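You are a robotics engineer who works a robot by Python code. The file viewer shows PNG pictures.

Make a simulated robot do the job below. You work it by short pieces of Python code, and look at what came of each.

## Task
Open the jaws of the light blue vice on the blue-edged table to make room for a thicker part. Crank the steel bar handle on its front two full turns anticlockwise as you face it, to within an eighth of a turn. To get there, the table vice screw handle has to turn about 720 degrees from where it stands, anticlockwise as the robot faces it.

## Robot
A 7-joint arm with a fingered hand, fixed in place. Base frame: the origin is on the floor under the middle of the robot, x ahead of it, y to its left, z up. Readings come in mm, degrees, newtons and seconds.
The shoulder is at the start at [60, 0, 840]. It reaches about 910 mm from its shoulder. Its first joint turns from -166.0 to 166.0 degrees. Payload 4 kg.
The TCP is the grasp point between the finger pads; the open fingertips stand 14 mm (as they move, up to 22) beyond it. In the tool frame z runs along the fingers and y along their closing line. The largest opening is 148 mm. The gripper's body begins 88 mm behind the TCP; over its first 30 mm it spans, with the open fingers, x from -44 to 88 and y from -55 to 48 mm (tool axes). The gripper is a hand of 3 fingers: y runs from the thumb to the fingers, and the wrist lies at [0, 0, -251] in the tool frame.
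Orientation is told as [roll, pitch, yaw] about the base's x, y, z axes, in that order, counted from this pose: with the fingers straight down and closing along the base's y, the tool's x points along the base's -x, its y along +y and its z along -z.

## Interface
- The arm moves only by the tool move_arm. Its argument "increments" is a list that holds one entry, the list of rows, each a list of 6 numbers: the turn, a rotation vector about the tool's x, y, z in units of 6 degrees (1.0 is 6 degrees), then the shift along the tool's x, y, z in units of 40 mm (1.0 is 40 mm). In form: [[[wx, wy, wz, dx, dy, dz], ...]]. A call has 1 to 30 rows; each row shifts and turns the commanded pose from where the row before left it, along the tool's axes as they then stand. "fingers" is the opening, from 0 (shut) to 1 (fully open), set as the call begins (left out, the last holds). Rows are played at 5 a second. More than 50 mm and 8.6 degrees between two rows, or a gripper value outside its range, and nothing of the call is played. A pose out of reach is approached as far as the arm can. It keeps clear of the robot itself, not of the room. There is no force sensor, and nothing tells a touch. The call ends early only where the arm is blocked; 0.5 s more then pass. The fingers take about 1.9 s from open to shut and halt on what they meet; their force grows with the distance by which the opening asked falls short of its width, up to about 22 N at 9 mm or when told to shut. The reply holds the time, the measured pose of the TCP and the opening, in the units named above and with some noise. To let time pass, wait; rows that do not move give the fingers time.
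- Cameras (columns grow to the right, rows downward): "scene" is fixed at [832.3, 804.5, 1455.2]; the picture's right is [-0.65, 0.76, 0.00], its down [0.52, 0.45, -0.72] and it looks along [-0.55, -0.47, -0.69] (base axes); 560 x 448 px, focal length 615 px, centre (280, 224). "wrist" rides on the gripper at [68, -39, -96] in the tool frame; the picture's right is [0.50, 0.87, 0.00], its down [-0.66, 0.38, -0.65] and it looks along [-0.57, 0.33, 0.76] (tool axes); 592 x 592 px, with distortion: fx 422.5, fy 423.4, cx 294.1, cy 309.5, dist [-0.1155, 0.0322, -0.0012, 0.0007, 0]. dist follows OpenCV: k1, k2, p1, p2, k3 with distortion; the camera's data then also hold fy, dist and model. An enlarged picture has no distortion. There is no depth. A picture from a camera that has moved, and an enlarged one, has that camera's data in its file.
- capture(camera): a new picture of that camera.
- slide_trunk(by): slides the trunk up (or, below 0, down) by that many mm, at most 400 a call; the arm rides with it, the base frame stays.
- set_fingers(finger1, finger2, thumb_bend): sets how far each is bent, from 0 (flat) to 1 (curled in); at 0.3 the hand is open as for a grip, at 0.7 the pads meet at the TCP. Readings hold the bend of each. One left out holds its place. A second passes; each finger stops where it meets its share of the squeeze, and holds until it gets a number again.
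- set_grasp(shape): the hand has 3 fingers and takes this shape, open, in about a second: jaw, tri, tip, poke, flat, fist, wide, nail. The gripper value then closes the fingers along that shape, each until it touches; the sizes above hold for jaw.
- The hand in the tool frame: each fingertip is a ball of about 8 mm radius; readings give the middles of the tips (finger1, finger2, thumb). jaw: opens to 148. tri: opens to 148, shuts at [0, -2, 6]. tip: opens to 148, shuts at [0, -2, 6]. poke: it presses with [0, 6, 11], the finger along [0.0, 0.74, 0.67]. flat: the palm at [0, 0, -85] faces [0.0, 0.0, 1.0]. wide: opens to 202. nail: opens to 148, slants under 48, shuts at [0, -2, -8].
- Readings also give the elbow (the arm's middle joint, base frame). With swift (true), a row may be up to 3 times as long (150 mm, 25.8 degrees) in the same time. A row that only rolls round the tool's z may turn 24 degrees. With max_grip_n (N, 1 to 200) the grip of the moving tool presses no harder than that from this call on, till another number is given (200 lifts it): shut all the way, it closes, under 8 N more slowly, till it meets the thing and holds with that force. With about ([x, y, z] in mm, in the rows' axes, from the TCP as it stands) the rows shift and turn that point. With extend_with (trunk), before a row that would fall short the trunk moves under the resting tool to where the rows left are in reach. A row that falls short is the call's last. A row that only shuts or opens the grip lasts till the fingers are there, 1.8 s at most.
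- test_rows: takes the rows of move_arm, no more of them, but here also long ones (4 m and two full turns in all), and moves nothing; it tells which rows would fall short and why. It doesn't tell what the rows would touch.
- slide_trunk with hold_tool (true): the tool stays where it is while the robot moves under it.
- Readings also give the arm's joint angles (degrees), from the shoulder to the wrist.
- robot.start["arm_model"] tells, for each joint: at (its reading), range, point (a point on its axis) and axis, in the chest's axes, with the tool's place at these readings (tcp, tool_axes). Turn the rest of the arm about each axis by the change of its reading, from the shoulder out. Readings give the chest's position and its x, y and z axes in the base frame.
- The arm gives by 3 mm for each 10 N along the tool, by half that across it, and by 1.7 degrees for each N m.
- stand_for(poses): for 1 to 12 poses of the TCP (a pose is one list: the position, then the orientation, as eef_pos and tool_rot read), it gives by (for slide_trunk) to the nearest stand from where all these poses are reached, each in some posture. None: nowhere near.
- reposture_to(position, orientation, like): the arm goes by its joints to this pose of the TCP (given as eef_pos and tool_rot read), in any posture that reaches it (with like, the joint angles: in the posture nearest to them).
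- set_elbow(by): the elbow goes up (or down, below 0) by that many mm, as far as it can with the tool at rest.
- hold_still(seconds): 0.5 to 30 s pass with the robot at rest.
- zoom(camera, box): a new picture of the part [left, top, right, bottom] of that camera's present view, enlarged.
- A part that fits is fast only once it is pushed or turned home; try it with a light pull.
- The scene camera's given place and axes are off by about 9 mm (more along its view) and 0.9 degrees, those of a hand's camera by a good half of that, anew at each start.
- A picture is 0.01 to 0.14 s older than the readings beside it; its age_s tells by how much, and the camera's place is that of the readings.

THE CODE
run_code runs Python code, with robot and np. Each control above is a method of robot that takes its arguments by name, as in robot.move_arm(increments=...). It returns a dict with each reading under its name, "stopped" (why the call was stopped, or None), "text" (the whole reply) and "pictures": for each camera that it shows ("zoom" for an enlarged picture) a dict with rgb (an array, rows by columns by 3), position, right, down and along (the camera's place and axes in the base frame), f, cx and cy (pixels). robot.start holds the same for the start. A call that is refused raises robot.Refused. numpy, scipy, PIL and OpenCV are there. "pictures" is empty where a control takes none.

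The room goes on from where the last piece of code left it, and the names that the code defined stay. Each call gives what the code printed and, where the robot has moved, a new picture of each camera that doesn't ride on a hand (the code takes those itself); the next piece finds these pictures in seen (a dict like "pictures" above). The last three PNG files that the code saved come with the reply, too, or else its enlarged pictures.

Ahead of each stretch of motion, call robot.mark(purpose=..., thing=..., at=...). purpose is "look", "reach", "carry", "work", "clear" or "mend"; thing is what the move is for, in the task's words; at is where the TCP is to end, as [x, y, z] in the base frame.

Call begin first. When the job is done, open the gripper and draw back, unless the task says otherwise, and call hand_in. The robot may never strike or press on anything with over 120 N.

Request:
begin()

```text
The code runs in /workdir/runs/start0.
time_s: 0.0
eef_pos: [433.0, 242.2, 1026.5]
tool_rot: [0.0, 0.0, 0.1]
width: 147.9
shape: jaw
bend: [0.3, 0.3, 0.3]
fingertips: [[71.3, 41.2, 6.3], [-71.3, 41.1, 5.9], [-0.1, -82.1, 6.6]]
joint angles: [-31.7, 19.3, 2.1, 54.2, -0.7, 106.5, -56.6]
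elbow: [183.8, 74.7, 1147.6]
trunk travel left (down, up): [-275.0, 315.0]
chest position: [0.2, -0.2, 843.5]
chest axes: [[1.0, 0.0004, 0.0], [-0.0004, 1.0, -0.0001], [0.0, 0.0001, 1.0]]
at 0 s; pictures: scene
```

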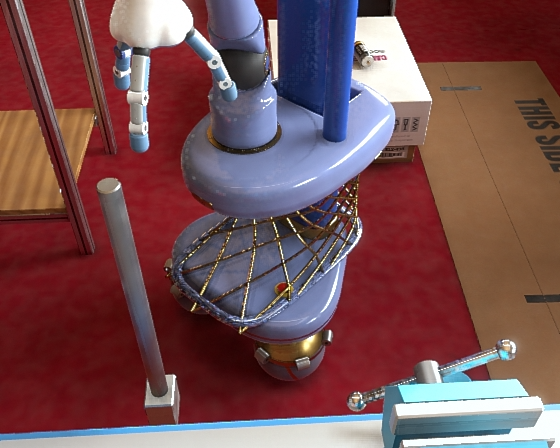

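```python
import json
from PIL import Image
print({k:v for k,v in robot.start.items() if k not in('pictures',)})
s=robot.capture(camera='scene')
w=robot.capture(camera='wrist')
for k,p in list(s['pictures'].items())+list(w['pictures'].items()):
    print(k,{a:b for a,b in p.items() if a!='rgb'})
Image.fromarray(w['pictures']['wrist']['rgb']).save('w.png')
z=robot.zoom(camera='scene',box=[330,300,560,448])
Image.fromarray(z['pictures']['zoom']['rgb']).save('z.png')
print({a:b for a,b in z['pictures']['zoom'].items() if a!='rgb'}, z['pictures']['zoom']['rgb'].shape)
```

```text
{'stopped': None, 'text': 'time_s: 0.0\neef_pos: [433.0, 242.2, 1026.5]\ntool_rot: [0.0, 0.0, 0.1]\nwidth: 147.9\nshape: jaw\nbend: [0.3, 0.3, 0.3]\nfingertips: [[71.3, 41.2, 6.3], [-71.3, 41.1, 5.9], [-0.1, -82.1, 6.6]]\njoint angles: [-31.7, 19.3, 2.1, 54.2, -0.7, 106.5, -56.6]\nelbow: [183.8, 74.7, 1147.6]\ntrunk travel left (down, up): [-275.0, 315.0]\nchest position: [0.2, -0.2, 843.5]\nchest axes: [[1.0, 0.0004, 0.0], [-0.0004, 1.0, -0.0001], [0.0, 0.0001, 1.0]]', 'time_s': 0.0, 'eef_pos': [433.0, 242.2, 1026.5], 'tool_rot': [0.0, 0.0, 0.1], 'width': 147.9, 'shape': 'jaw', 'bend': [0.3, 0.3, 0.3], 'fingertips': [[71.3, 41.2, 6.3], [-71.3, 41.1, 5.9], [-0.1, -82.1, 6.6]], 'joint angles': [-31.7, 19.3, 2.1, 54.2, -0.7, 106.5, -56.6], 'elbow': [183.8, 74.7, 1147.6], 'trunk travel left (down, up)': [-275.0, 315.0], 'chest position': [0.2, -0.2, 843.5], 'chest axes': [[1.0, 0.0004, 0.0], [-0.0004, 1.0, -0.0001], [0.0, 0.0001, 1.0]], 'arm_model': {'at': [-31.74, 19.26, 2.06, 54.24, -0.7, 106.5, -56.56], 'range': [[-164.0, 164.0], [-84.0, 118.0], [-147.0, 147.0], [2.0, 147.0], [-164.0, 164.0], [-115.0, 115.0], [-172.0, 172.0]], 'point': [[60.0, -0.1, -165.7], [60.0, -0.1, -3.8], [88.3, 17.4, 91.5],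 [183.0, 77.5, 301.9], [257.4, 126.1, 366.3], [433.2, 242.4, 428.8], [433.2, 242.4, 358.8]], 'axis': [[0.0, 0.0001, -1.0], [-0.526, 0.8505, 0.0001], [0.2805, 0.1734, 0.944], [-0.5545, 0.8321, 0.0119], [0.7997, 0.5289, 0.2842], [-0.5516, 0.8341, 0.0002], [0.0, 0.0002, -1.0]], 'slides': [False, False, False, False, False, False, False], 'tcp': [433.2, 242.5, 178.2], 'tool_axes': [[-1.0, -0.0006, 0.0], [-0.0006, 1.0, 0.0002], [0.0, 0.0002, -1.0]]}}
scene {'position': array([ 832.3,  804.5, 1455.2]), 'right': array([-0.6543,  0.7562,  0.    ]), 'down': array([ 0.5221,  0.4517, -0.7235]), 'along': array([-0.5471, -0.4734, -0.6903]), 'f': 615.4, 'cx': 280.0, 'cy': 224.0, 'age_s': 0.051}
wrist {'position': array([ 364.7,  203.1, 1122.4]), 'right': array([-4.995e-01,  8.663e-01, -6.000e-04]), 'down': array([0.6552, 0.3782, 0.6539]), 'along': array([ 0.5667,  0.3262, -0.7565]), 'f': 422.5, 'cx': 294.1, 'cy': 309.5, 'fy': 423.4, 'dist': array([-0.1155,  0.0322, -0.0012,  0.0007,  0.    ]), 'model': 'radial', 'age_s': 0.03}
{'position': array([ 832.3,  804.5, 1455.2]), 'right': array([-0.6543,  0.7562,  0.    ]), 'down': array([ 0.5221,  0.4517, -0.7235]), 'along': array([-0.5471, -0.4734, -0.6903]), 'f': 1498.5, 'cx': -121.7, 'cy': -97.4, 'age_s': 0.051} (448, 560, 3)
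at 0 s; pictures: w.png, z.png
```

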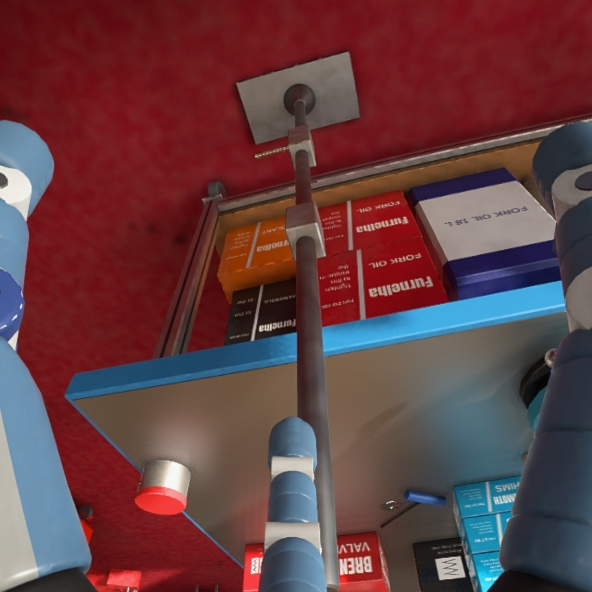

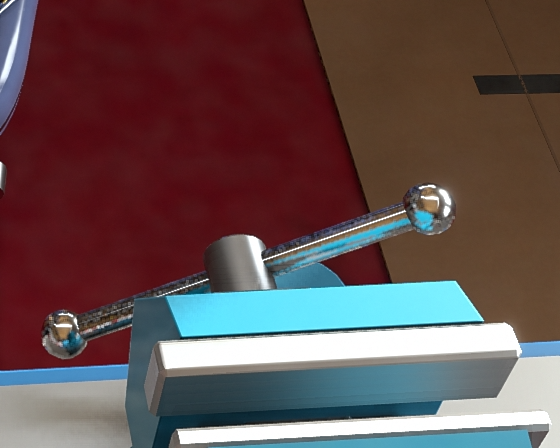

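```python
z1=robot.zoom(camera='wrist',box=[480,300,592,450])
Image.fromarray(z1['pictures']['zoom']['rgb']).save('z1.png')
print({a:b for a,b in z1['pictures']['zoom'].items() if a!='rgb'}, z1['pictures']['zoom']['rgb'].shape)
z2=robot.zoom(camera='scene',box=[335,340,435,420])
Image.fromarray(z2['pictures']['zoom']['rgb']).save('z2.png')
print({a:b for a,b in z2['pictures']['zoom'].items() if a!='rgb'}, z2['pictures']['zoom']['rgb'].shape)
z3=robot.zoom(camera='scene',box=[420,320,520,400])
Image.fromarray(z3['pictures']['zoom']['rgb']).save('z3.png')
print({a:b for a,b in z3['pictures']['zoom'].items() if a!='rgb'}, z3['pictures']['zoom']['rgb'].shape)
```

```text
{'position': array([ 364.7,  203.1, 1122.4]), 'right': array([-4.995e-01,  8.663e-01, -6.000e-04]), 'down': array([0.6552, 0.3782, 0.6539]), 'along': array([ 0.5667,  0.3262, -0.7565]), 'f': 1564.1, 'cx': -644.5, 'cy': 35.9, 'age_s': 0.03} (592, 592, 3)
{'position': array([ 832.3,  804.5, 1455.2]), 'right': array([-0.6543,  0.7562,  0.    ]), 'down': array([ 0.5221,  0.4517, -0.7235]), 'along': array([-0.5471, -0.4734, -0.6903]), 'f': 3446.4, 'cx': -308.0, 'cy': -649.6, 'age_s': 0.051} (448, 560, 3)
{'position': array([ 832.3,  804.5, 1455.2]), 'right': array([-0.6543,  0.7562,  0.    ]), 'down': array([ 0.5221,  0.4517, -0.7235]), 'along': array([-0.5471, -0.4734, -0.6903]), 'f': 3446.4, 'cx': -784.0, 'cy': -537.6, 'age_s': 0.051} (448, 560, 3)
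at 0 s; pictures: z1.png, z2.png, z3.png
```

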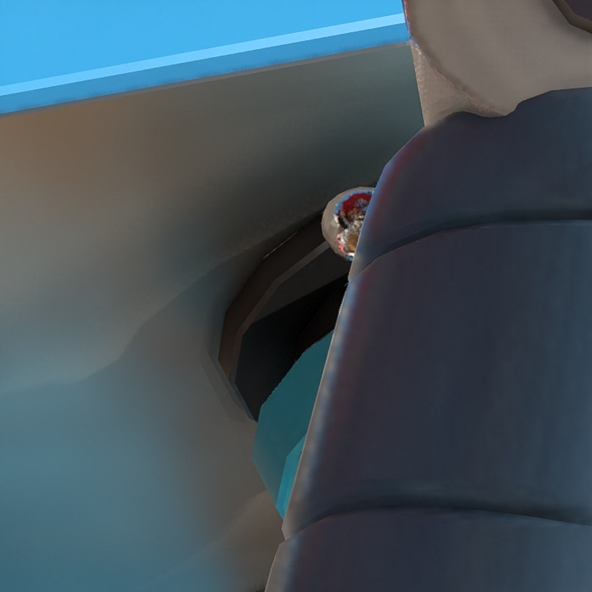

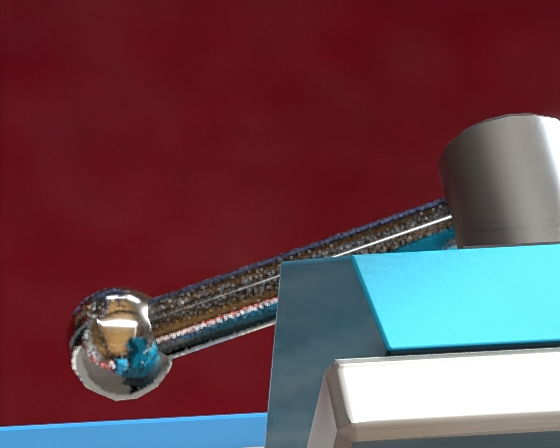

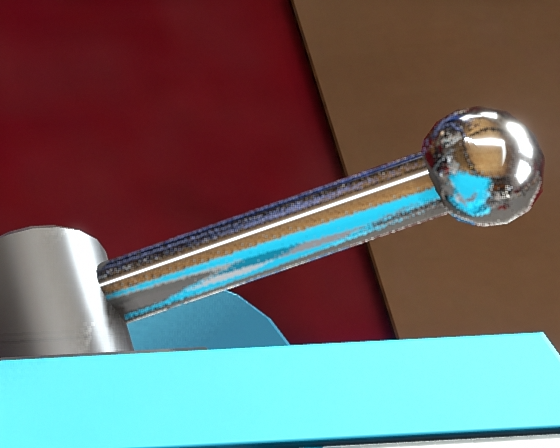

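```python
import cv2
def ray(p,u,v):
    if 'dist' in p and p.get('dist') is not None:
        K=np.array([[p['f'],0,p['cx']],[0,p.get('fy',p['f']),p['cy']],[0,0,1]])
        x,y=cv2.undistortPoints(np.array([[[u,v]]],float),K,np.array(p['dist']))[0,0]
    else:
        x,y=(u-p['cx'])/p['f'],(v-p['cy'])/p['f']
    d=np.array(p['along'])+x*np.array(p['right'])+y*np.array(p['down'])
    return np.array(p['position'],float),d/np.linalg.norm(d)
def tri(*rs):
    A=np.zeros((3,3));b=np.zeros(3)
    for o,d in rs:
        M=np.eye(3)-np.outer(d,d);A+=M;b+=M@o
    x=np.linalg.solve(A,b)
    return x,[float(np.linalg.norm(np.cross(x-o,d))) for o,d in rs]
def atz(r,z):
    o,d=r;return o+d*(z-o[2])/d[2]
def proj(p,X):
    v=np.array(X,float)-p['position']
    c=np.array([v@p['right'],v@p['down'],v@p['along']])
    if 'dist' in p:
        K=np.array([[p['f'],0,p['cx']],[0,p.get('fy',p['f']),p['cy']],[0,0,1]])
        return cv2.projectPoints(c[None],np.zeros(3),np.zeros(3),K,np.array(p['dist']))[0][0,0]
    return np.array([p['cx']+p['f']*c[0]/c[2],p['cy']+p['f']*c[1]/c[2]])
np.set_printoptions(precision=3,suppress=True)
S=s['pictures']['scene'];W=w['pictures']['wrist']
Z1=z1['pictures']['zoom'];Z2=z2['pictures']['zoom'];Z3=z3['pictures']['zoom']
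A,e=tri(ray(Z1,358,223),ray(Z2,122,343));print('ballA',A,e)
print('dist',np.linalg.norm(A-S['position']), 'dia',105/3446*((A-S['position'])@S['along']))
# table edge
for z in (700,750,780,800,820,850):
    print(z,'scene',atz(ray(S,0,434),z),atz(ray(S,380,419),z),atz(ray(S,556,410),z),'wrist',atz(ray(W,68,398),z),atz(ray(W,300,359),z),atz(ray(W,560,309),z))
# stand
print('block',tri(ray(S,161,385),ray(W,305,232)))
print('base',atz(ray(W,299,99),10))
for z in (800,900,950,1000,1050): print(atz(ray(S,108,186),z))
```

```text
ballA [503.223 624.584 819.915] [9.360322937604252, 9.360322937604264]
dist 737.7319751501987 dia 21.443265913298916
700 scene [774.895 269.984 700.   ] [431.534 634.176 700.   ] [265.056 806.386 700.   ] wrist [1044.393  152.312  700.   ] [760.115 440.805 700.   ] [497.403 702.468 700.   ]
750 scene [778.695 305.373 750.   ] [458.067 645.453 750.   ] [302.612 806.261 750.   ] wrist [963.937 158.324 750.   ] [713.309 412.667 750.   ] [481.694 643.357 750.   ]
780 scene [780.976 326.607 780.   ] [473.988 652.219 780.   ] [325.145 806.186 780.   ] wrist [915.663 161.931 780.   ] [685.225 395.785 780.   ] [472.27  607.891 780.   ]
800 scene [782.496 340.762 800.   ] [484.601 656.729 800.   ] [340.168 806.136 800.   ] wrist [883.481 164.336 800.   ] [666.503 384.53  800.   ] [465.986 584.246 800.   ]
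820 scene [784.016 354.918 820.   ] [495.215 661.24  820.   ] [355.19  806.086 820.   ] wrist [851.298 166.74  820.   ] [647.781 373.275 820.   ] [459.703 560.602 820.   ]
850 scene [786.297 376.151 850.   ] [511.135 668.006 850.   ] [377.723 806.011 850.   ] wrist [803.025 170.348 850.   ] [619.697 356.392 850.   ] [450.278 525.135 850.   ]
block (array([583.23 , 351.514, 669.547]), [6.744429888471555, 6.744429888471563])
base [595.667 349.303  10.   ]
[429.954  81.287 800.   ]
[491.362 191.667 900.   ]
[522.066 246.857 950.   ]
[ 552.77   302.048 1000.   ]
[ 583.474  357.238 1050.   ]
at 0 s; pictures: none, as the robot has not moved
```

```python
z4=robot.zoom(camera='scene',box=[70,0,270,160])
Z4=z4['pictures']['zoom']
from scipy.spatial.transform import Rotation as Rot
R0=np.diag([-1.,1,-1])
def Rof(rpy): return Rot.from_euler('xyz',rpy,degrees=True).as_matrix()@R0
def rpyof(R): return Rot.from_matrix(R@R0.T).as_euler('xyz',degrees=True)
st=robot.start
Rt=Rof(st['tool_rot']);Pt=np.array(st['eef_pos'])
im=Z4['rgb'].copy();imw=W['rgb'].copy()
for f in st['fingertips']:
    X=Pt+Rt@np.array(f)
    u=proj(Z4,X);print(X,u,proj(W,X))
    cv2.circle(im,(int(u[0]),int(u[1])),int(8*Z4['f']/((X-Z4['position'])@Z4['along'])),(0,255,0),1)
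    u=proj(W,X);cv2.circle(imw,(int(u[0]),int(u[1])),int(8*W['f']/((X-W['position'])@W['along'])),(0,255,0),1)
Image.fromarray(im).resize((1120,896),Image.LANCZOS).save('z4.png');Image.fromarray(imw).save('w.png')
n=np.array([.725,.689,0]);n/=np.linalg.norm(n)
def atpl(r,P,n):
    o,d=r;return o+d*((P-o)@n)/(d@n)
a=atpl(ray(Z2,122,343),A,n);b=atpl(ray(Z3,484,166),A,n)
print(a,b,(a+b)/2,np.linalg.norm(a-b),np.degrees(np.arcsin((b-a)[2]/np.linalg.norm(a-b))))
print(proj(S,(a+b)/2))
```

```text
[ 361.628  283.275 1020.2  ] [403.394 270.682] [572.213 158.188]
[ 504.228  283.424 1020.6  ] [162.331 408.355] [294.017 436.321]
[ 433.243  160.1   1019.9  ] [114.898 241.336] [ 17.114 159.939]
[497.72  630.374 826.645] [395.045 738.414 917.325] [446.383 684.394 871.985] 174.4637724256027 31.31653016979073
[428.376 376.538]
at 0 s; pictures: z4.png, w.png
```

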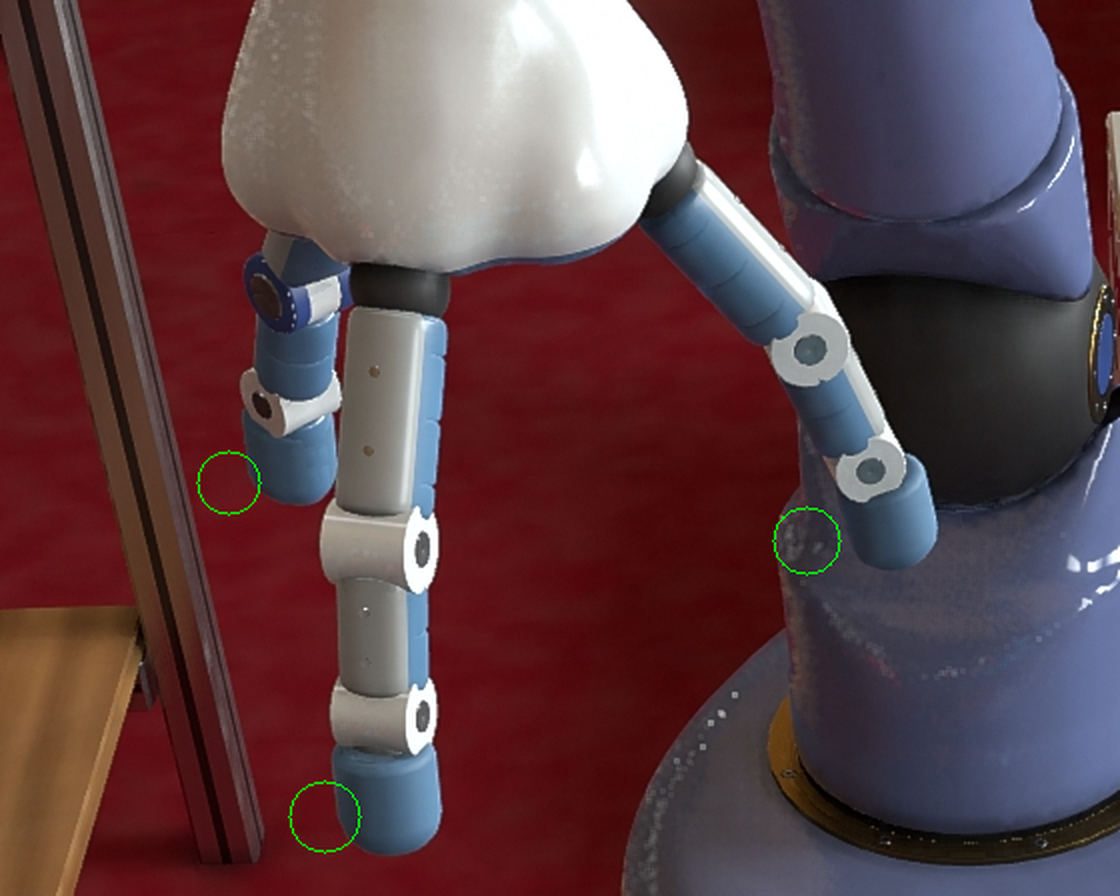

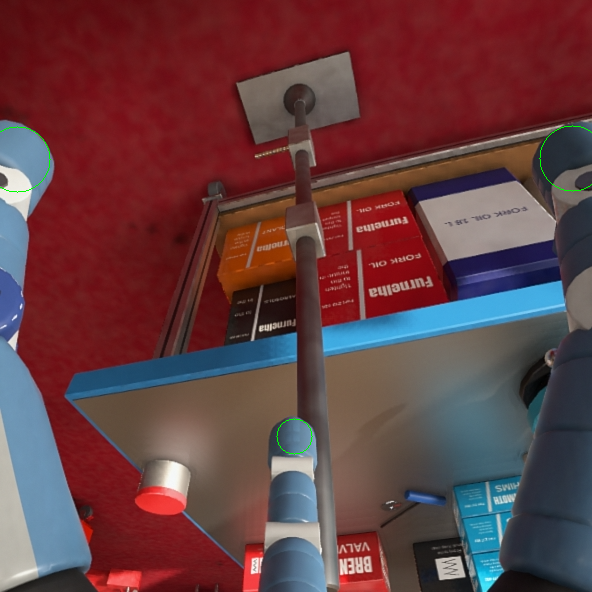

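```python
from scipy.optimize import least_squares
# correct scene camera by fingertips + ball A
tips=[Pt+Rt@np.array(f) for f in st['fingertips']]
obs=[(893/2,530/2),(388/2,812/2),(292/2,470/2)]
def adj(p,x):
    q=dict(p);Rr=Rot.from_rotvec(np.radians(x[3:6])).as_matrix()
    q['position']=p['position']+x[:3]
    for k in('right','down','along'): q[k]=Rr@p[k]
    return q
def res(x):
    r=[]
    for X,o in zip(tips,obs): r+=list((proj(adj(Z4,x),X)-o)/4)
    r+=list(x[:3]/6)+list(x[3:6]/.55)
    r+=[tri(ray(Z1,358,223),ray(adj(Z2,x),122,343))[1][0]/2.5]
    return r
xs=least_squares(res,np.zeros(6)).x;print(xs)
A,e=tri(ray(Z1,358,223),ray(adj(Z2,xs),122,343));print('A',A,e)
Sc=adj(S,xs)
for z in (740,750,760,770):
    p1,p2=atz(ray(Sc,0,434),z),atz(ray(Sc,556,410),z);q1,q2=atz(ray(W,68,398),z),atz(ray(W,560,309),z)
    print(z,np.degrees(np.arctan2(*(p2-p1)[[1,0]]))-90,np.degrees(np.arctan2(*(q2-q1)[[1,0]]))-90,p1@n,p2@n,q1@n,q2@n)
a=atpl(ray(adj(Z2,xs),122,343),A,n);b=atpl(ray(adj(Z3,xs),484,166),A,n);C=(a+b)/2
print(a,b,C,C@n,np.linalg.norm(a-b))
am=st['arm_model']
def fk(q,chest=np.array(st['chest position']),allp=False):
    Rr=np.eye(3);tt=np.zeros(3);pts=[]
    for i in range(7):
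        p=np.array(am['point'][i]);ax=np.array(am['axis'][i]);ax=ax/np.linalg.norm(ax)
        pts.append(Rr@p+tt+chest)
        Ri=Rot.from_rotvec(ax*np.radians(q[i]-am['at'][i])).as_matrix()
        tt=tt+Rr@(p-Ri@p);Rr=Rr@Ri
    out=(Rr@np.array(am['tcp'])+tt+chest,Rr@np.array(am['tool_axes']).T)
    return out+(pts,) if allp else out
def ik(P,R,q0):
    lo,hi=np.array(am['range']).T
    def r(q):
        p,Rq=fk(q);return np.r_[p-P,300*Rot.from_matrix(Rq@R.T).as_rotvec(),0.01*(q-q0),0.03*q[2]]
    o=least_squares(r,np.clip(q0,lo+1,hi-1),bounds=(lo,hi));return o.x,np.linalg.norm(o.fun[:6])
up=np.array([0,0,1.]);TIP=np.array([-71.3,41.1,6.0])
def handR(n,b,psi):
    e=np.array([-.866,.5,0]);e/=np.linalg.norm(e);z=np.array([0,0,1.]);b=np.radians(b);psi=np.radians(psi)
    nt=np.cos(b)*z+np.sin(b)*e;ut=np.cos(b)*e-np.sin(b)*z
    t=np.cross(up,n);u=np.cos(psi)*up+np.sin(psi)*t
    return np.c_[n,u,np.cross(n,u)]@np.c_[nt,ut,np.cross(nt,ut)].T
q0=np.array(st['joint angles'])
for psi in (0,45,90,120,180,-90):
    R=handR(n,28,psi)
    q,e=ik(C-R@TIP,R,q0)
    print(psi,q.round(),round(e,1),'turn',np.degrees(Rot.from_matrix(R@Rt.T).magnitude()).round(),[(R@(np.array(f)-TIP)).round() for f in (st['fingertips'][0],st['fingertips'][2],[68,-39,-96])])
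```

```text
[ 1.168 -8.118 -3.432 -0.269 -0.428  0.527]
A [507.267 615.459 821.725] [2.0308385483302134, 2.0308385483301046]
740 43.80745168732838 44.83469387279837 770.0466826848794 766.81521765541 818.6354911165542 802.7857687066455
750 43.80745168732838 44.83469387279837 775.4237932740026 772.2377288105737 807.7996641192324 792.364421897867
760 43.80745168732838 44.83469387279837 780.8009038631258 777.6602399657372 796.9638371219102 781.9430750890887
770 43.80745168732838 44.83469387279837 786.178014452249 783.0827511209008 786.1280101245882 771.5217282803103
[506.066 616.722 823.197] [403.861 724.267 914.698] [454.964 670.495 868.947] 791.6826041447879 174.3105999123578
0 [ -63.   40.    7.   86. -105.   24.   54.] 0.0 turn 63.0 [array([ -91.,   12., -109.]), array([   7.,  -91., -109.]), array([-120., -114.,  -94.])]
45 [-70.  43.   2.  82. -98.  46.  12.] 0.0 turn 80.0 [array([ -23.,  -59., -128.]), array([  46., -132.,  -27.]), array([ -74., -162.,  -67.])]
90 [ -72.   48.    0.   81. -112.   64.  -17.] 0.0 turn 112.0 [array([  33., -119.,  -71.]), array([  34., -119.,   71.]), array([ -55., -182.,   -0.])]
120 [ -72.   49.   -1.   82. -126.   73.  -35.] 0.0 turn 136.0 [array([  48., -134.,   -7.]), array([ -1., -82., 116.]), array([ -64., -173.,   47.])]
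180 [ -29.   73.   67.   87.  164.   80. -120.] 0.0 turn 173.0 [array([  7., -91., 109.]), array([-91.,  12., 109.]), array([-120., -114.,   94.])]
-90 [-56.  42.  10.  92. -13. -43.  33.] 0.0 turn 100.0 [array([-117.,   39.,   71.]), array([-117.,   40.,  -71.]), array([-185.,  -46.,    0.])]
at 0 s; pictures: none, as the robot has not moved
```

```python
n=np.array([np.cos(np.radians(44.2)),np.sin(np.radians(44.2)),0]);t=np.cross(up,n);rgt=-t
RH=handR(n,28,90)
def circ(C,phi,rho,depth,n):
    r=-np.cross(up,n);p=np.radians(phi)
    return C+rho*(np.cos(p)*r+np.sin(p)*up)+depth*n
def rows_from(P,R,poses):
    rows=[]
    for P1,R1 in poses:
        rows.append([float(v) for v in np.r_[np.degrees(Rot.from_matrix(R.T@R1).as_rotvec())/6,R.T@(P1-P)/40]])
        P,R=P1,R1
    return rows
cmdP,cmdR=Pt.copy(),Rt.copy()
tipL=circ(C,95,65,-135,n)+rgt*35+up*10
PL=tipL-RH@TIP
print(tipL,PL,rpyof(RH))
N=20
rv=Rot.from_matrix(RH@Rt.T).as_rotvec()
ctrl=(Pt+PL)/2+np.array([-35,-10,10])
poses=[];q=q0.copy()
def ease(u,a=0.2):
    v=1/(1-a)
    return v*u*u/(2*a) if u<a else (1-v*(1-u)**2/(2*a) if u>1-a else v*(u-a/2))
for i in range(1,N+1):
    u=ease(i/N)
    P=(1-u)**2*Pt+2*u*(1-u)*ctrl+u*u*PL;R=Rot.from_rotvec(rv*u).as_matrix()@Rt
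    poses.append((P,R));q,e=ik(P,R,q)
    pts=[P+R@np.array(f) for f in st['fingertips']+[[68,-39,-96]]]
    print(i,P.round(),q.round(),'stand',round(min(np.linalg.norm(p[:2]-[585,352]) for p in pts)),'table',round(782-max(p@n for p in pts)))
rows=rows_from(cmdP,cmdR,poses)
print(np.abs(np.array(rows)).max(0))
print(robot.test_rows(increments=[rows])['text'])
```

```text
[378.632 555.347 943.7  ] [395.831 474.643 943.643] [-90.    -30.001 106.2  ]
1 [ 432.  244. 1026.] [-33.  19.   0.  53.  -1. 107. -57.] stand 105 table 222
2 [ 430.  249. 1025.] [-35.  18.   0.  56.  -3. 105. -57.] stand 104 table 220
3 [ 426.  257. 1022.] [-38.  16.   0.  59.  -6. 101. -57.] stand 103 table 216
4 [ 421.  269. 1018.] [-42.  14.   0.  64. -11.  96. -57.] stand 104 table 211
5 [ 415.  283. 1014.] [-47.  11.   0.  69. -16.  91. -55.] stand 109 table 205
6 [ 411.  297. 1010.] [-52.  10.   0.  74. -22.  87. -54.] stand 117 table 199
7 [ 406.  311. 1005.] [-56.   8.   0.  78. -28.  83. -52.] stand 129 table 193
8 [ 403.  325. 1000.] [-60.   8.   0.  83. -34.  79. -49.] stand 142 table 188
9 [400. 339. 995.] [-64.   7.   0.  87. -41.  76. -46.] stand 156 table 182
10 [397. 353. 990.] [-67.   7.   0.  91. -48.  73. -43.] stand 170 table 176
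11 [395. 368. 985.] [-70.   8.   0.  94. -55.  70. -39.] stand 165 table 170
12 [393. 383. 979.] [-73.   9.   0.  98. -62.  69. -35.] stand 162 table 164
13 [392. 398. 974.] [-75.  10.   0. 101. -70.  67. -31.] stand 161 table 158
14 [392. 413. 968.] [-76.  12.   0. 104. -78.  66. -27.] stand 163 table 152
15 [392. 428. 962.] [-77.  13.  -0. 107. -86.  66. -23.] stand 167 table 145
16 [393. 443. 956.] [-78.  16.  -0. 109. -94.  66. -19.] stand 173 table 138
17 [394. 457. 951.] [ -78.   18.   -0.  111. -102.   67.  -16.] stand 180 table 132
18 [395. 467. 947.] [ -77.   20.   -0.  112. -107.   68.  -14.] stand 186 table 127
19 [396. 473. 944.] [ -77.   21.   -0.  112. -110.   69.  -13.] stand 190 table 124
20 [396. 475. 944.] [ -77.   21.   -0.  112. -111.   69.  -13.] stand 191 table 123
[0.372 0.924 0.614 0.209 0.385 0.103]
every row is in reach
fingertips at the last pose, as now bent (base frame): [[413.0, 437.0, 871.0], [379.0, 555.0, 942.0], [413.0, 437.0, 1013.0]]
at 0 s; pictures: scene
```

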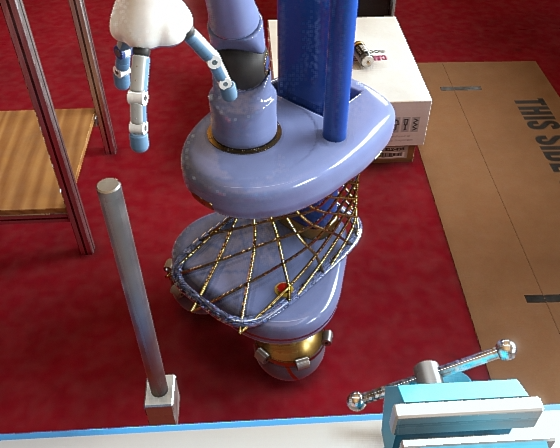

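```python
def show(r): print({k:r[k] for k in ('stopped','time_s','eef_pos','tool_rot','fingertips','joint angles','bend')})
robot.mark(purpose='reach',thing='steel bar handle of the light blue vice',at=[float(v) for v in PL])
r1=robot.move_arm(increments=[rows]);show(r1)
cmdP,cmdR=poses[-1]
c1=robot.capture(camera='wrist');W1=c1['pictures']['wrist'];show(c1)
Image.fromarray(W1['rgb']).resize((1184,1184),Image.LANCZOS).save('w.png')
```

```text
{'stopped': None, 'time_s': 5.2, 'eef_pos': [396.3, 476.4, 943.2], 'tool_rot': [-89.7, -29.9, 105.8], 'fingertips': [[71.3, 41.2, 6.3], [-71.3, 41.1, 5.9], [-0.1, -82.1, 6.6]], 'joint angles': [-67.7, 22.4, 10.9, 112.1, -112.9, 72.7, -13.6], 'bend': [0.3, 0.3, 0.3]}
Traceback (most recent call last):
  File "code7", line 6, in <module>
    c1=robot.capture(camera='wrist');W1=c1['pictures']['wrist'];show(c1)
                                                                ~~~~^^^^
  File "code7", line 2, in show
    def show(r): print({k:r[k] for k in ('stopped','time_s','eef_pos','tool_rot','fingertips','joint angles','bend')})
                          ~^^^
KeyError: 'time_s'
at 5 s; pictures: scene
```

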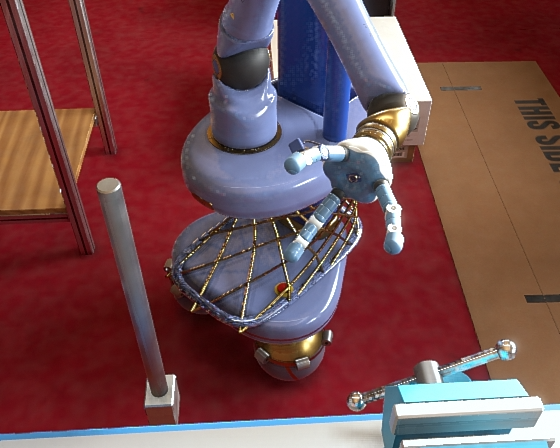

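```python
c1=robot.capture(camera='wrist');W1=c1['pictures']['wrist'];print(c1['text'],{a:b for a,b in W1.items() if a!='rgb'})
Image.fromarray(W1['rgb']).resize((1184,1184),Image.LANCZOS).save('w.png')
Z5=robot.zoom(camera='scene',box=[265,130,435,266])['pictures']['zoom']
P1=np.array(r1['eef_pos']);R1=Rof(r1['tool_rot'])
im=cv2.resize(Z5['rgb'],None,fx=2,fy=2,interpolation=cv2.INTER_CUBIC)
for f in r1['fingertips']:
    X=P1+R1@np.array(f);u=proj(adj(Z5,xs),X)*2;print(X,u)
    cv2.circle(im,(int(u[0]),int(u[1])),int(16*Z5['f']/((X-Z5['position'])@Z5['along'])),(0,255,0),1)
Image.fromarray(im).save('z5.png')
print(proj(W1,a),proj(W1,b),proj(W1,C))
```

```text
taken {'position': array([324.4, 375.1, 942.1]), 'right': array([-0.003, -0.004, -1.   ]), 'down': array([-0.837,  0.548,  0.001]), 'along': array([ 0.548,  0.837, -0.005]), 'f': 422.5, 'cx': 294.1, 'cy': 309.5, 'fy': 423.4, 'dist': array([-0.116,  0.032, -0.001,  0.001,  0.   ]), 'model': 'radial', 'age_s': 0.033}
[413.387 438.359 871.914] [170.242 803.888]
[379.358 557.151 943.086] [811.793 739.298]
[ 414.179  439.035 1014.391] [173.316 238.833]
[455.7   282.268] [326.196 464.1  ] [388.248 378.558]
at 5 s; pictures: w.png, z5.png
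```

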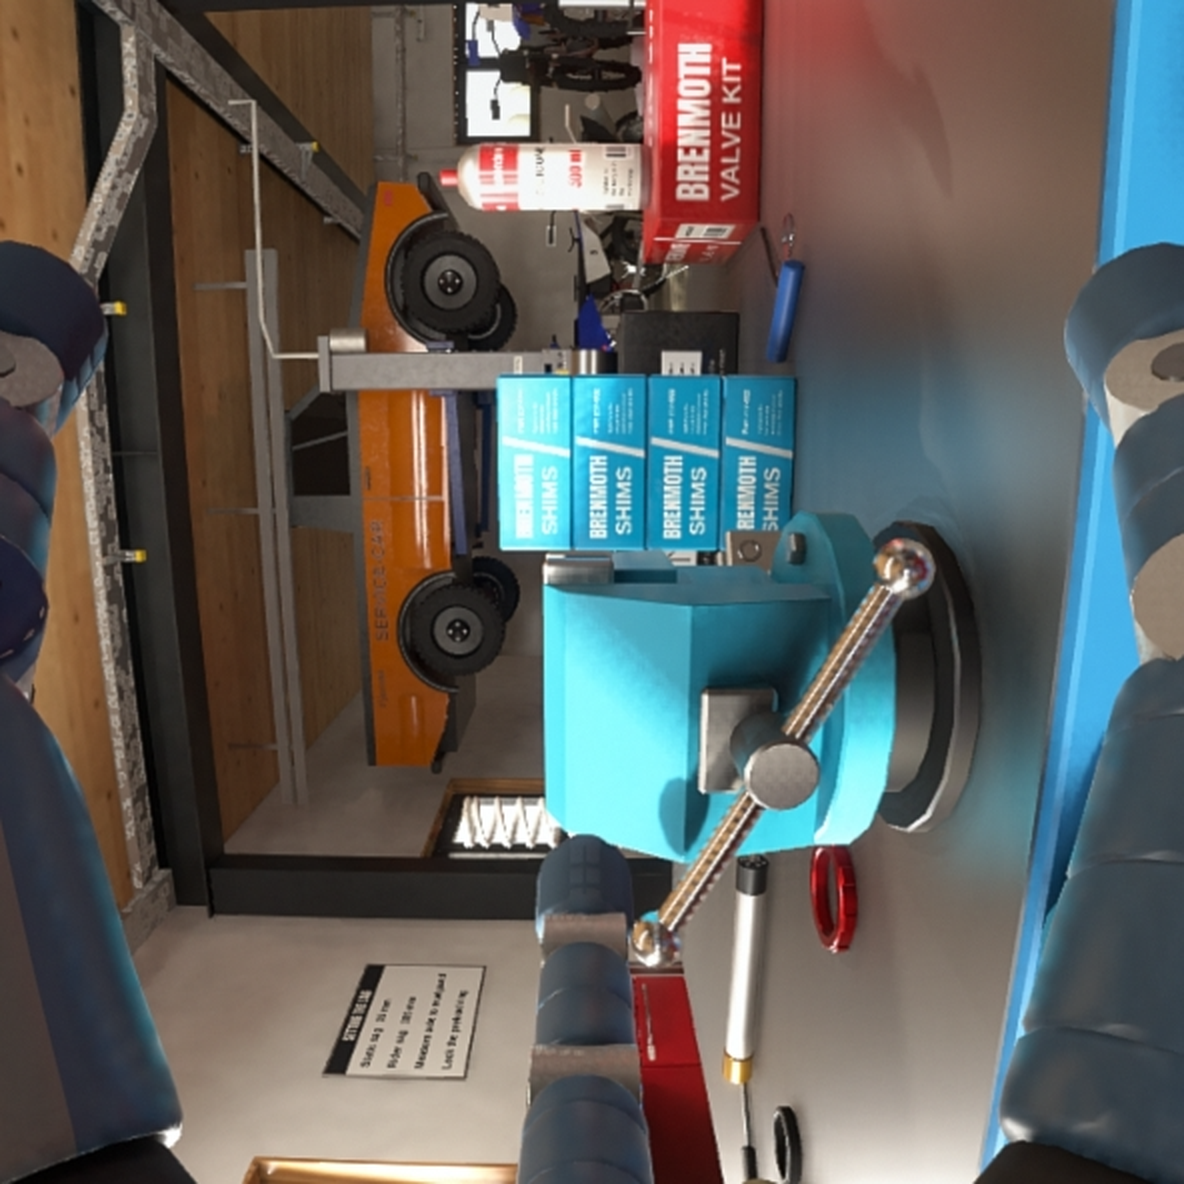

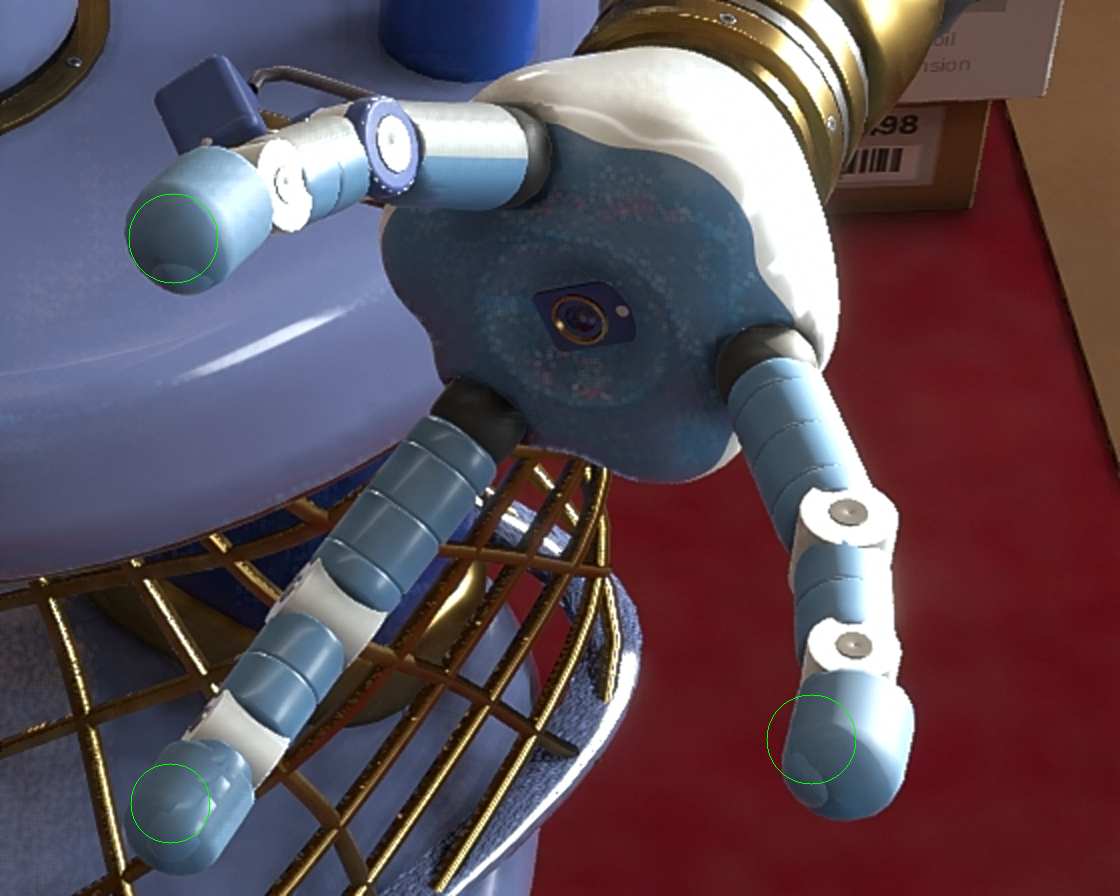

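```python
Z6=robot.zoom(camera='wrist',box=[250,250,510,510])['pictures']['zoom']
Image.fromarray(cv2.resize(Z6['rgb'],None,fx=2,fy=2,interpolation=cv2.INTER_CUBIC)).save('z6.png')
Z7=robot.zoom(camera='wrist',box=[335,330,435,430])['pictures']['zoom']
Image.fromarray(cv2.resize(Z7['rgb'],None,fx=2,fy=2,interpolation=cv2.INTER_CUBIC)).save('z7.png')
Z8=robot.zoom(camera='scene',box=[340,310,560,448])['pictures']['zoom']
Image.fromarray(cv2.resize(Z8['rgb'],None,fx=2,fy=2,interpolation=cv2.INTER_CUBIC)).save('z8.png')
for Z in (Z6,Z7,Z8): print({a:b for a,b in Z.items() if a!='rgb'})
```

```text
{'position': array([324.4, 375.1, 942.1]), 'right': array([-0.003, -0.004, -1.   ]), 'down': array([-0.837,  0.548,  0.001]), 'along': array([ 0.548,  0.837, -0.005]), 'f': 914.7, 'cx': 98.4, 'cy': 132.9, 'age_s': 0.033}
{'position': array([324.4, 375.1, 942.1]), 'right': array([-0.003, -0.004, -1.   ]), 'down': array([-0.837,  0.548,  0.001]), 'along': array([ 0.548,  0.837, -0.005]), 'f': 2424.8, 'cx': -235.0, 'cy': -115.9, 'age_s': 0.033}
{'position': array([ 832.3,  804.5, 1455.2]), 'right': array([-0.654,  0.756,  0.   ]), 'down': array([ 0.522,  0.452, -0.724]), 'along': array([-0.547, -0.473, -0.69 ]), 'f': 1566.6, 'cx': -152.7, 'cy': -122.2, 'age_s': 0.055}
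at 5 s; pictures: z6.png, z7.png, z8.png
```

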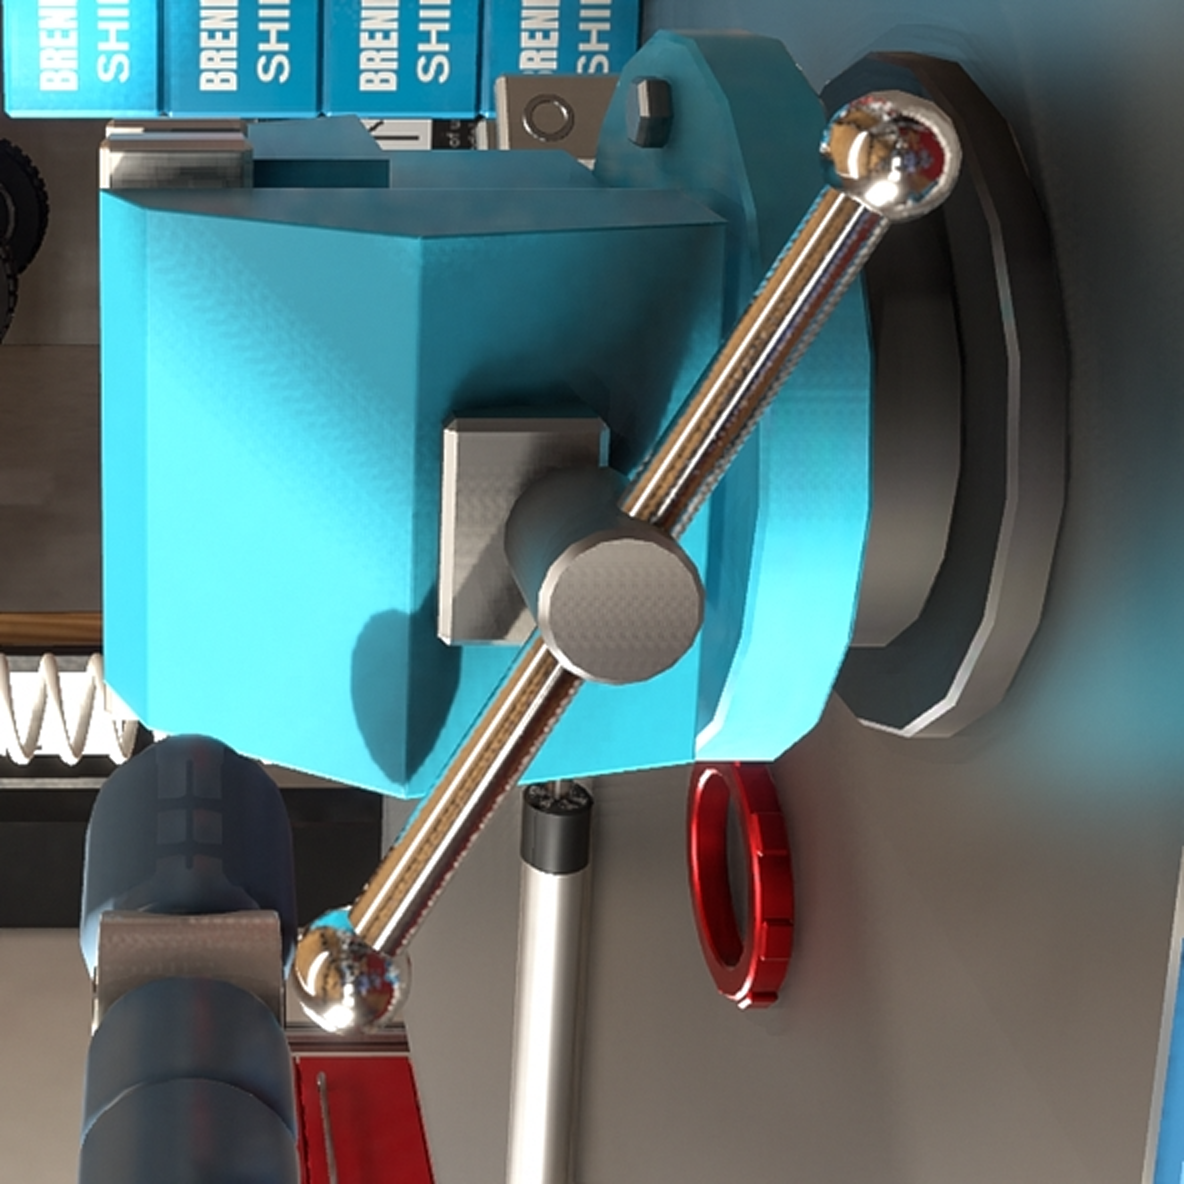

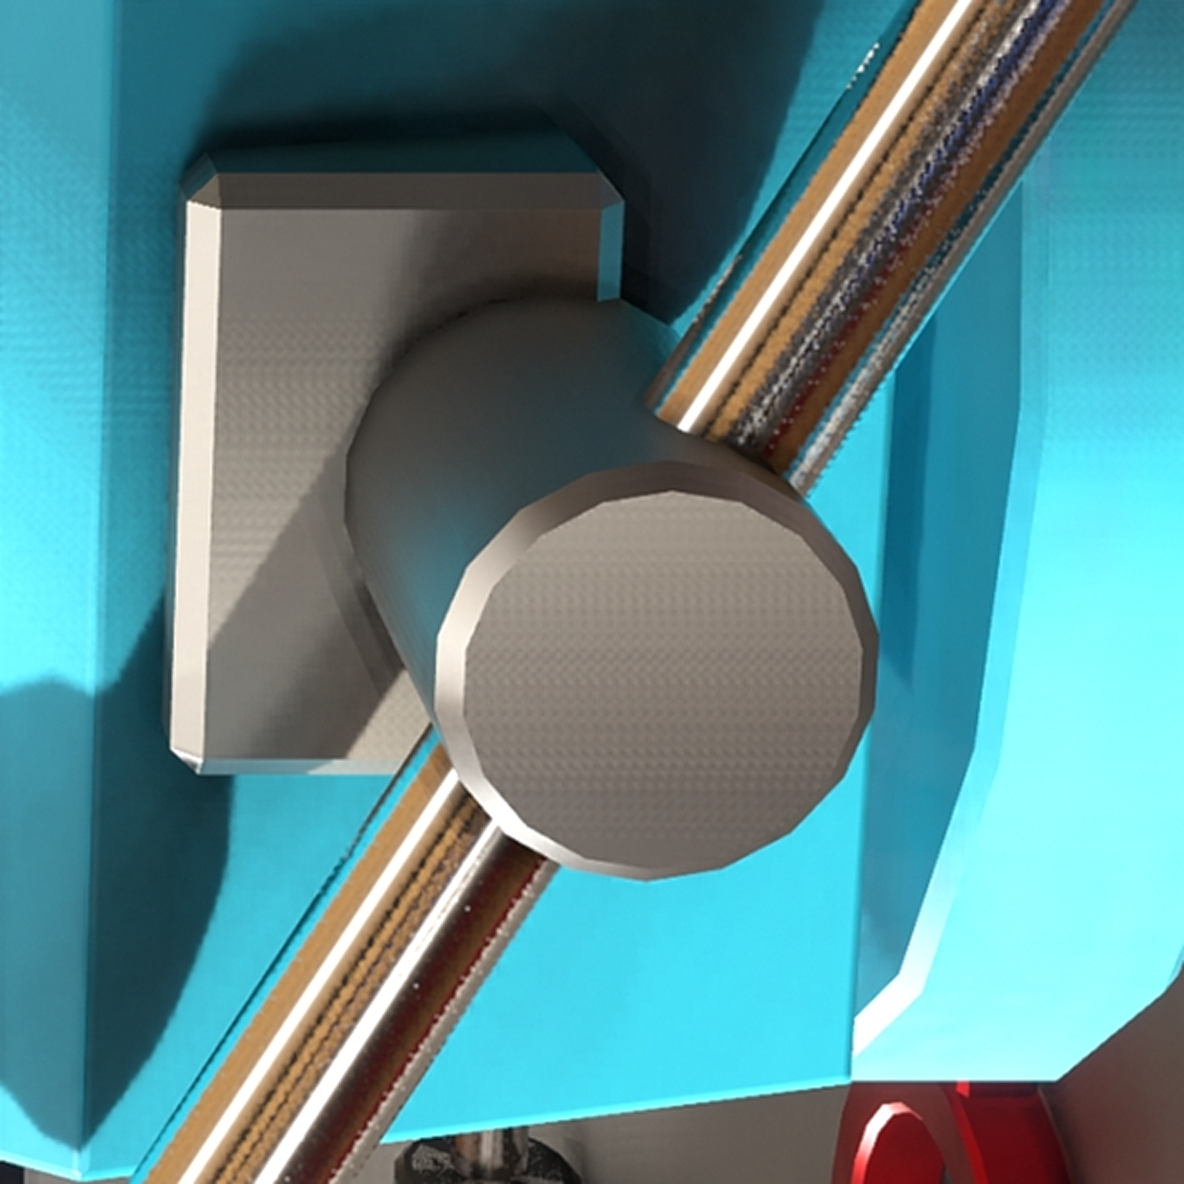

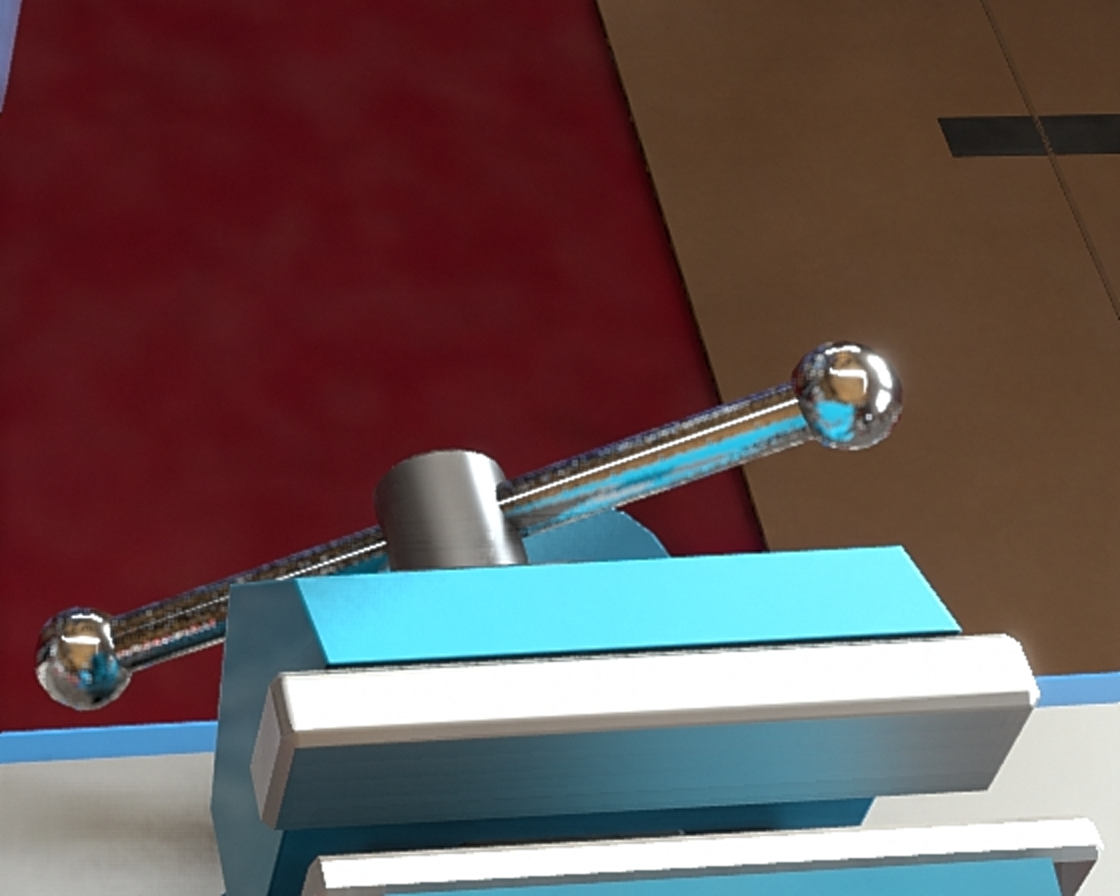

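```python
def adjw(p,x,R):
    return adj(p,np.r_[R@x[:3],R@x[3:6]])
h=lambda u,v:((u+.5)/2-.5,(v+.5)/2-.5)
names=['A','B','cr','cl','ridge','tb']
OB={'A':[('s',Z8,h(83,658)),('w',Z6,h(891,156),R1),('w',Z1,(358,223),Rt)],
    'B':[('s',Z8,h(848,395)),('w',Z6,h(353,971),R1)],
    'cr':[('s',Z8,h(296,579)),('w',Z6,h(148,209),R1)],
    'cl':[('s',Z8,h(903,546)),('w',Z6,h(146,722),R1)],
    'ridge':[('s',Z8,h(231,585)),('w',Z6,h(421,237),R1)],
    'tb':[('s',Z8,h(330,665)),('w',Z6,h(104,189),R1)]}
FT=[np.array(f) for f in st['fingertips']]
TOB=[('s',Z4,Pt,Rt,[h(893,528),h(388,806),h(292,465)]),('s',Z5,P1,R1,[h(184,818),h(842,760),h(183,235)]),
     ('w',W1,P1,R1,[h(1165,340),h(585,882),h(8,338)])]
def cam(o,x):
    return adj(o[1],x[:6]) if o[0]=='s' else adjw(o[1],x[6:12],o[3])
def res(x):
    r=list(x[:3]/5)+list(x[3:6]/.52)+list(x[6:9]/2.8)+list(x[9:12]/.3)+[x[12]/4,x[13]/4]
    X={k:x[14+3*i:17+3*i] for i,k in enumerate(names)}
    for k in names:
        for o in OB[k]:
            c=cam(o,x);d=(X[k]-c['position'])@c['along']
            r+=list((proj(c,X[k])-o[2])*d/c['f']/(0.7 if o[0]=='s' else 0.7+d/400))
    for o in TOB:
        c=cam(o,x)
        for f,uv in zip(FT,o[4]):
            e=np.r_[f[:2],0]/np.linalg.norm(f[:2]);Y=o[2]+o[3]@(f+e*x[12]+[0,0,x[13]])
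            d=(Y-c['position'])@c['along'];r+=list((proj(c,Y)-uv)*d/c['f']/1.3)
    r.append((X['cr'][2]-X['cl'][2])/.3)
    d=X['cl']-X['cr'];nn=np.cross(d,up);nn/=np.linalg.norm(nn);r.append((X['B']-X['A'])@nn/.3)
    return np.array(r)
x0=np.r_[xs,np.zeros(8),np.concatenate([tri(*[ray(adj(o[1],xs) if o[0]=='s' else o[1],*o[2]) for o in OB[k]])[0] for k in names])]
o=least_squares(res,x0);x=o.x;print(x[:14],'rms',np.sqrt((o.fun**2).mean()),np.abs(o.fun).max())
cov=np.linalg.inv(o.jac.T@o.jac);print('sd',np.sqrt(np.diag(cov))[14:20])
X={k:x[14+3*i:17+3*i] for i,k in enumerate(names)}
d=X['cl']-X['cr'];n=np.cross(d,up);n/=np.linalg.norm(n);t=np.cross(up,n);rgt=-t
C=(X['A']+X['B'])/2
print('az',np.degrees(np.arctan2(n[1],n[0])),'C',C,'len',np.linalg.norm(X['A']-X['B']))
loc=lambda P:np.array([(P-C)@rgt,(P-C)@up,(P-C)@n])
for k in names: print(k,X[k],loc(X[k]))
print('phiB',np.degrees(np.arctan2(loc(X['B'])[1],loc(X['B'])[0])))
c7=adjw(Z7,x[6:12],R1)
def onaxis(r):
    p,e=tri(r,(C,n));return loc(p),e
print('hub face',onaxis(ray(c7,*h(663,680))),'hub root',onaxis(ray(c7,*h(545,495))))
cs=adj(S,x[:6]);cw=adjw(W1,x[6:12],R1)
for z in (755,760,765,770): print(z,loc(atz(ray(cs,0,434),z)),loc(atz(ray(cs,556,410),z)),loc(atz(ray(cw,*h(1120,10)),z)),loc(atz(ray(cw,*h(985,1170)),z)))
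```

```text
[-0.254 -9.674 -5.623 -0.397 -0.14   0.688  2.532 -3.037 -1.84  -0.208
 -0.076 -0.239  2.389 -4.381] rms 0.5957569458914781 1.934842052361993
sd [1.16  1.241 1.204 1.631 1.584 1.386]
az 44.808931423898514 C [450.686 666.434 868.893] len 173.67712203175276
A [503.788 612.982 825.719] [ 75.345 -43.174   0.004]
B [397.583 719.885 912.068] [-75.345  43.174  -0.004]
cr [531.181 668.908 950.592] [54.974 81.699 58.852]
cl [452.711 747.903 950.611] [-56.372  81.717  58.852]
ridge [509.976 647.032 899.541] [55.549 30.648 28.39 ]
tb [547.024 685.036 959.631] [54.696 90.738 81.458]
phiB 150.18654802908586
hub face (array([ -0.097,   0.158, -12.272]), [0.18550837077773583, 0.1855083707777982]) hub root (array([-0.201,  0.327, 20.945]), [0.38419574575689774, 0.38419574575672816])
755 [ 499.973 -113.893  -23.094] [-181.505 -113.893  -13.765] [ 271.7   -113.893   10.134] [-207.742 -113.893    5.043]
760 [ 497.653 -108.893  -20.328] [-178.92  -108.893  -11.067] [ 267.677 -108.893    1.952] [-199.046 -108.893   -3.004]
765 [ 495.333 -103.893  -17.563] [-176.334 -103.893   -8.369] [ 263.654 -103.893   -6.23 ] [-190.35  -103.893  -11.051]
770 [493.013 -98.893 -14.798] [-173.749  -98.893   -5.671] [259.631 -98.893 -14.413] [-181.654  -98.893  -19.099]
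at 5 s; pictures: none, as the robot has not moved
```

```python
c6=adjw(Z6,x[6:12],R1)
def fitdisc(px,z0,zfix=False):
    def r(y):
        return [np.hypot(*(loc(atz(ray(c6,*h(*p)),C[2]+y[0]))[[0,2]]-[0,y[1]]))-y[2] for p in px]+[(y[0]-z0)*(10 if zfix else .001)]
    o=least_squares(r,[z0,100,75]);print(o.x,'front',o.x[1]-o.x[2],o.fun)
fitdisc([(712,757),(752,682),(768,500),(758,300),(735,150),(700,55)],-55)
fitdisc([(775,758),(815,715),(850,640),(872,400),(865,280),(815,90),(780,40)],-70)
fitdisc([(950,735),(1000,700),(1035,645),(1062,530),(1068,350),(1050,220),(1010,120),(965,62)],-103)
fitdisc([(950,735),(1000,700),(1035,645),(1062,530),(1068,350),(1050,220),(1010,120),(965,62)],-103,True)
RH=handR(n,28,90)
for rho in (58,):
    q=np.array(r1['joint angles'])
    for phi in range(120,481,45):
        P=circ(C,phi,rho,6,n)-RH@TIP;q,e=ik(P,RH,q);print(phi,P.round(),q.round(),round(e,1))
```

```text
[-33.16  105.2    85.786] front 19.41468776438957 [-2.131  3.096  0.309 -2.004 -0.307  1.038  0.022]
[-58.533 121.095  84.886] front 36.208451167690214 [ 0.361 -1.105  0.94  -0.308  0.21  -0.256  0.158  0.011]
[-99.631 122.845  80.971] front 41.873736779914125 [ 0.032 -0.37   0.684 -0.333 -0.4    0.623 -0.263  0.026  0.003]
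[-102.951  128.829   80.874] front 47.954748434656935 [ 2.686  1.202  1.459 -0.515 -1.482 -0.758 -1.629 -0.963  0.491]
120 [453. 611. 919.] [ -73.   45.    2.   76. -109.   63.  -25.] 0.0
165 [434. 630. 884.] [ -76.   50.    0.   73. -108.   65.  -23.] 0.0
210 [438. 626. 840.] [ -76.   54.   -0.   74. -110.   66.  -18.] 0.0
255 [462. 601. 813.] [ -73.   54.   -0.   80. -115.   66.  -11.] 0.0
300 [493. 570. 819.] [ -69.   50.   -0.   86. -119.   64.   -7.] 0.0
345 [512. 550. 854.] [ -66.   45.   -0.   89. -121.   62.   -8.] 0.0
390 [508. 555. 898.] [ -67.   41.    0.   87. -118.   60.  -14.] 0.0
435 [484. 579. 925.] [ -70.   41.    0.   82. -112.   60.  -21.] 0.0
480 [453. 611. 919.] [ -74.   45.    0.   76. -108.   63.  -25.] 0.0
at 5 s; pictures: none, as the robot has not moved
```

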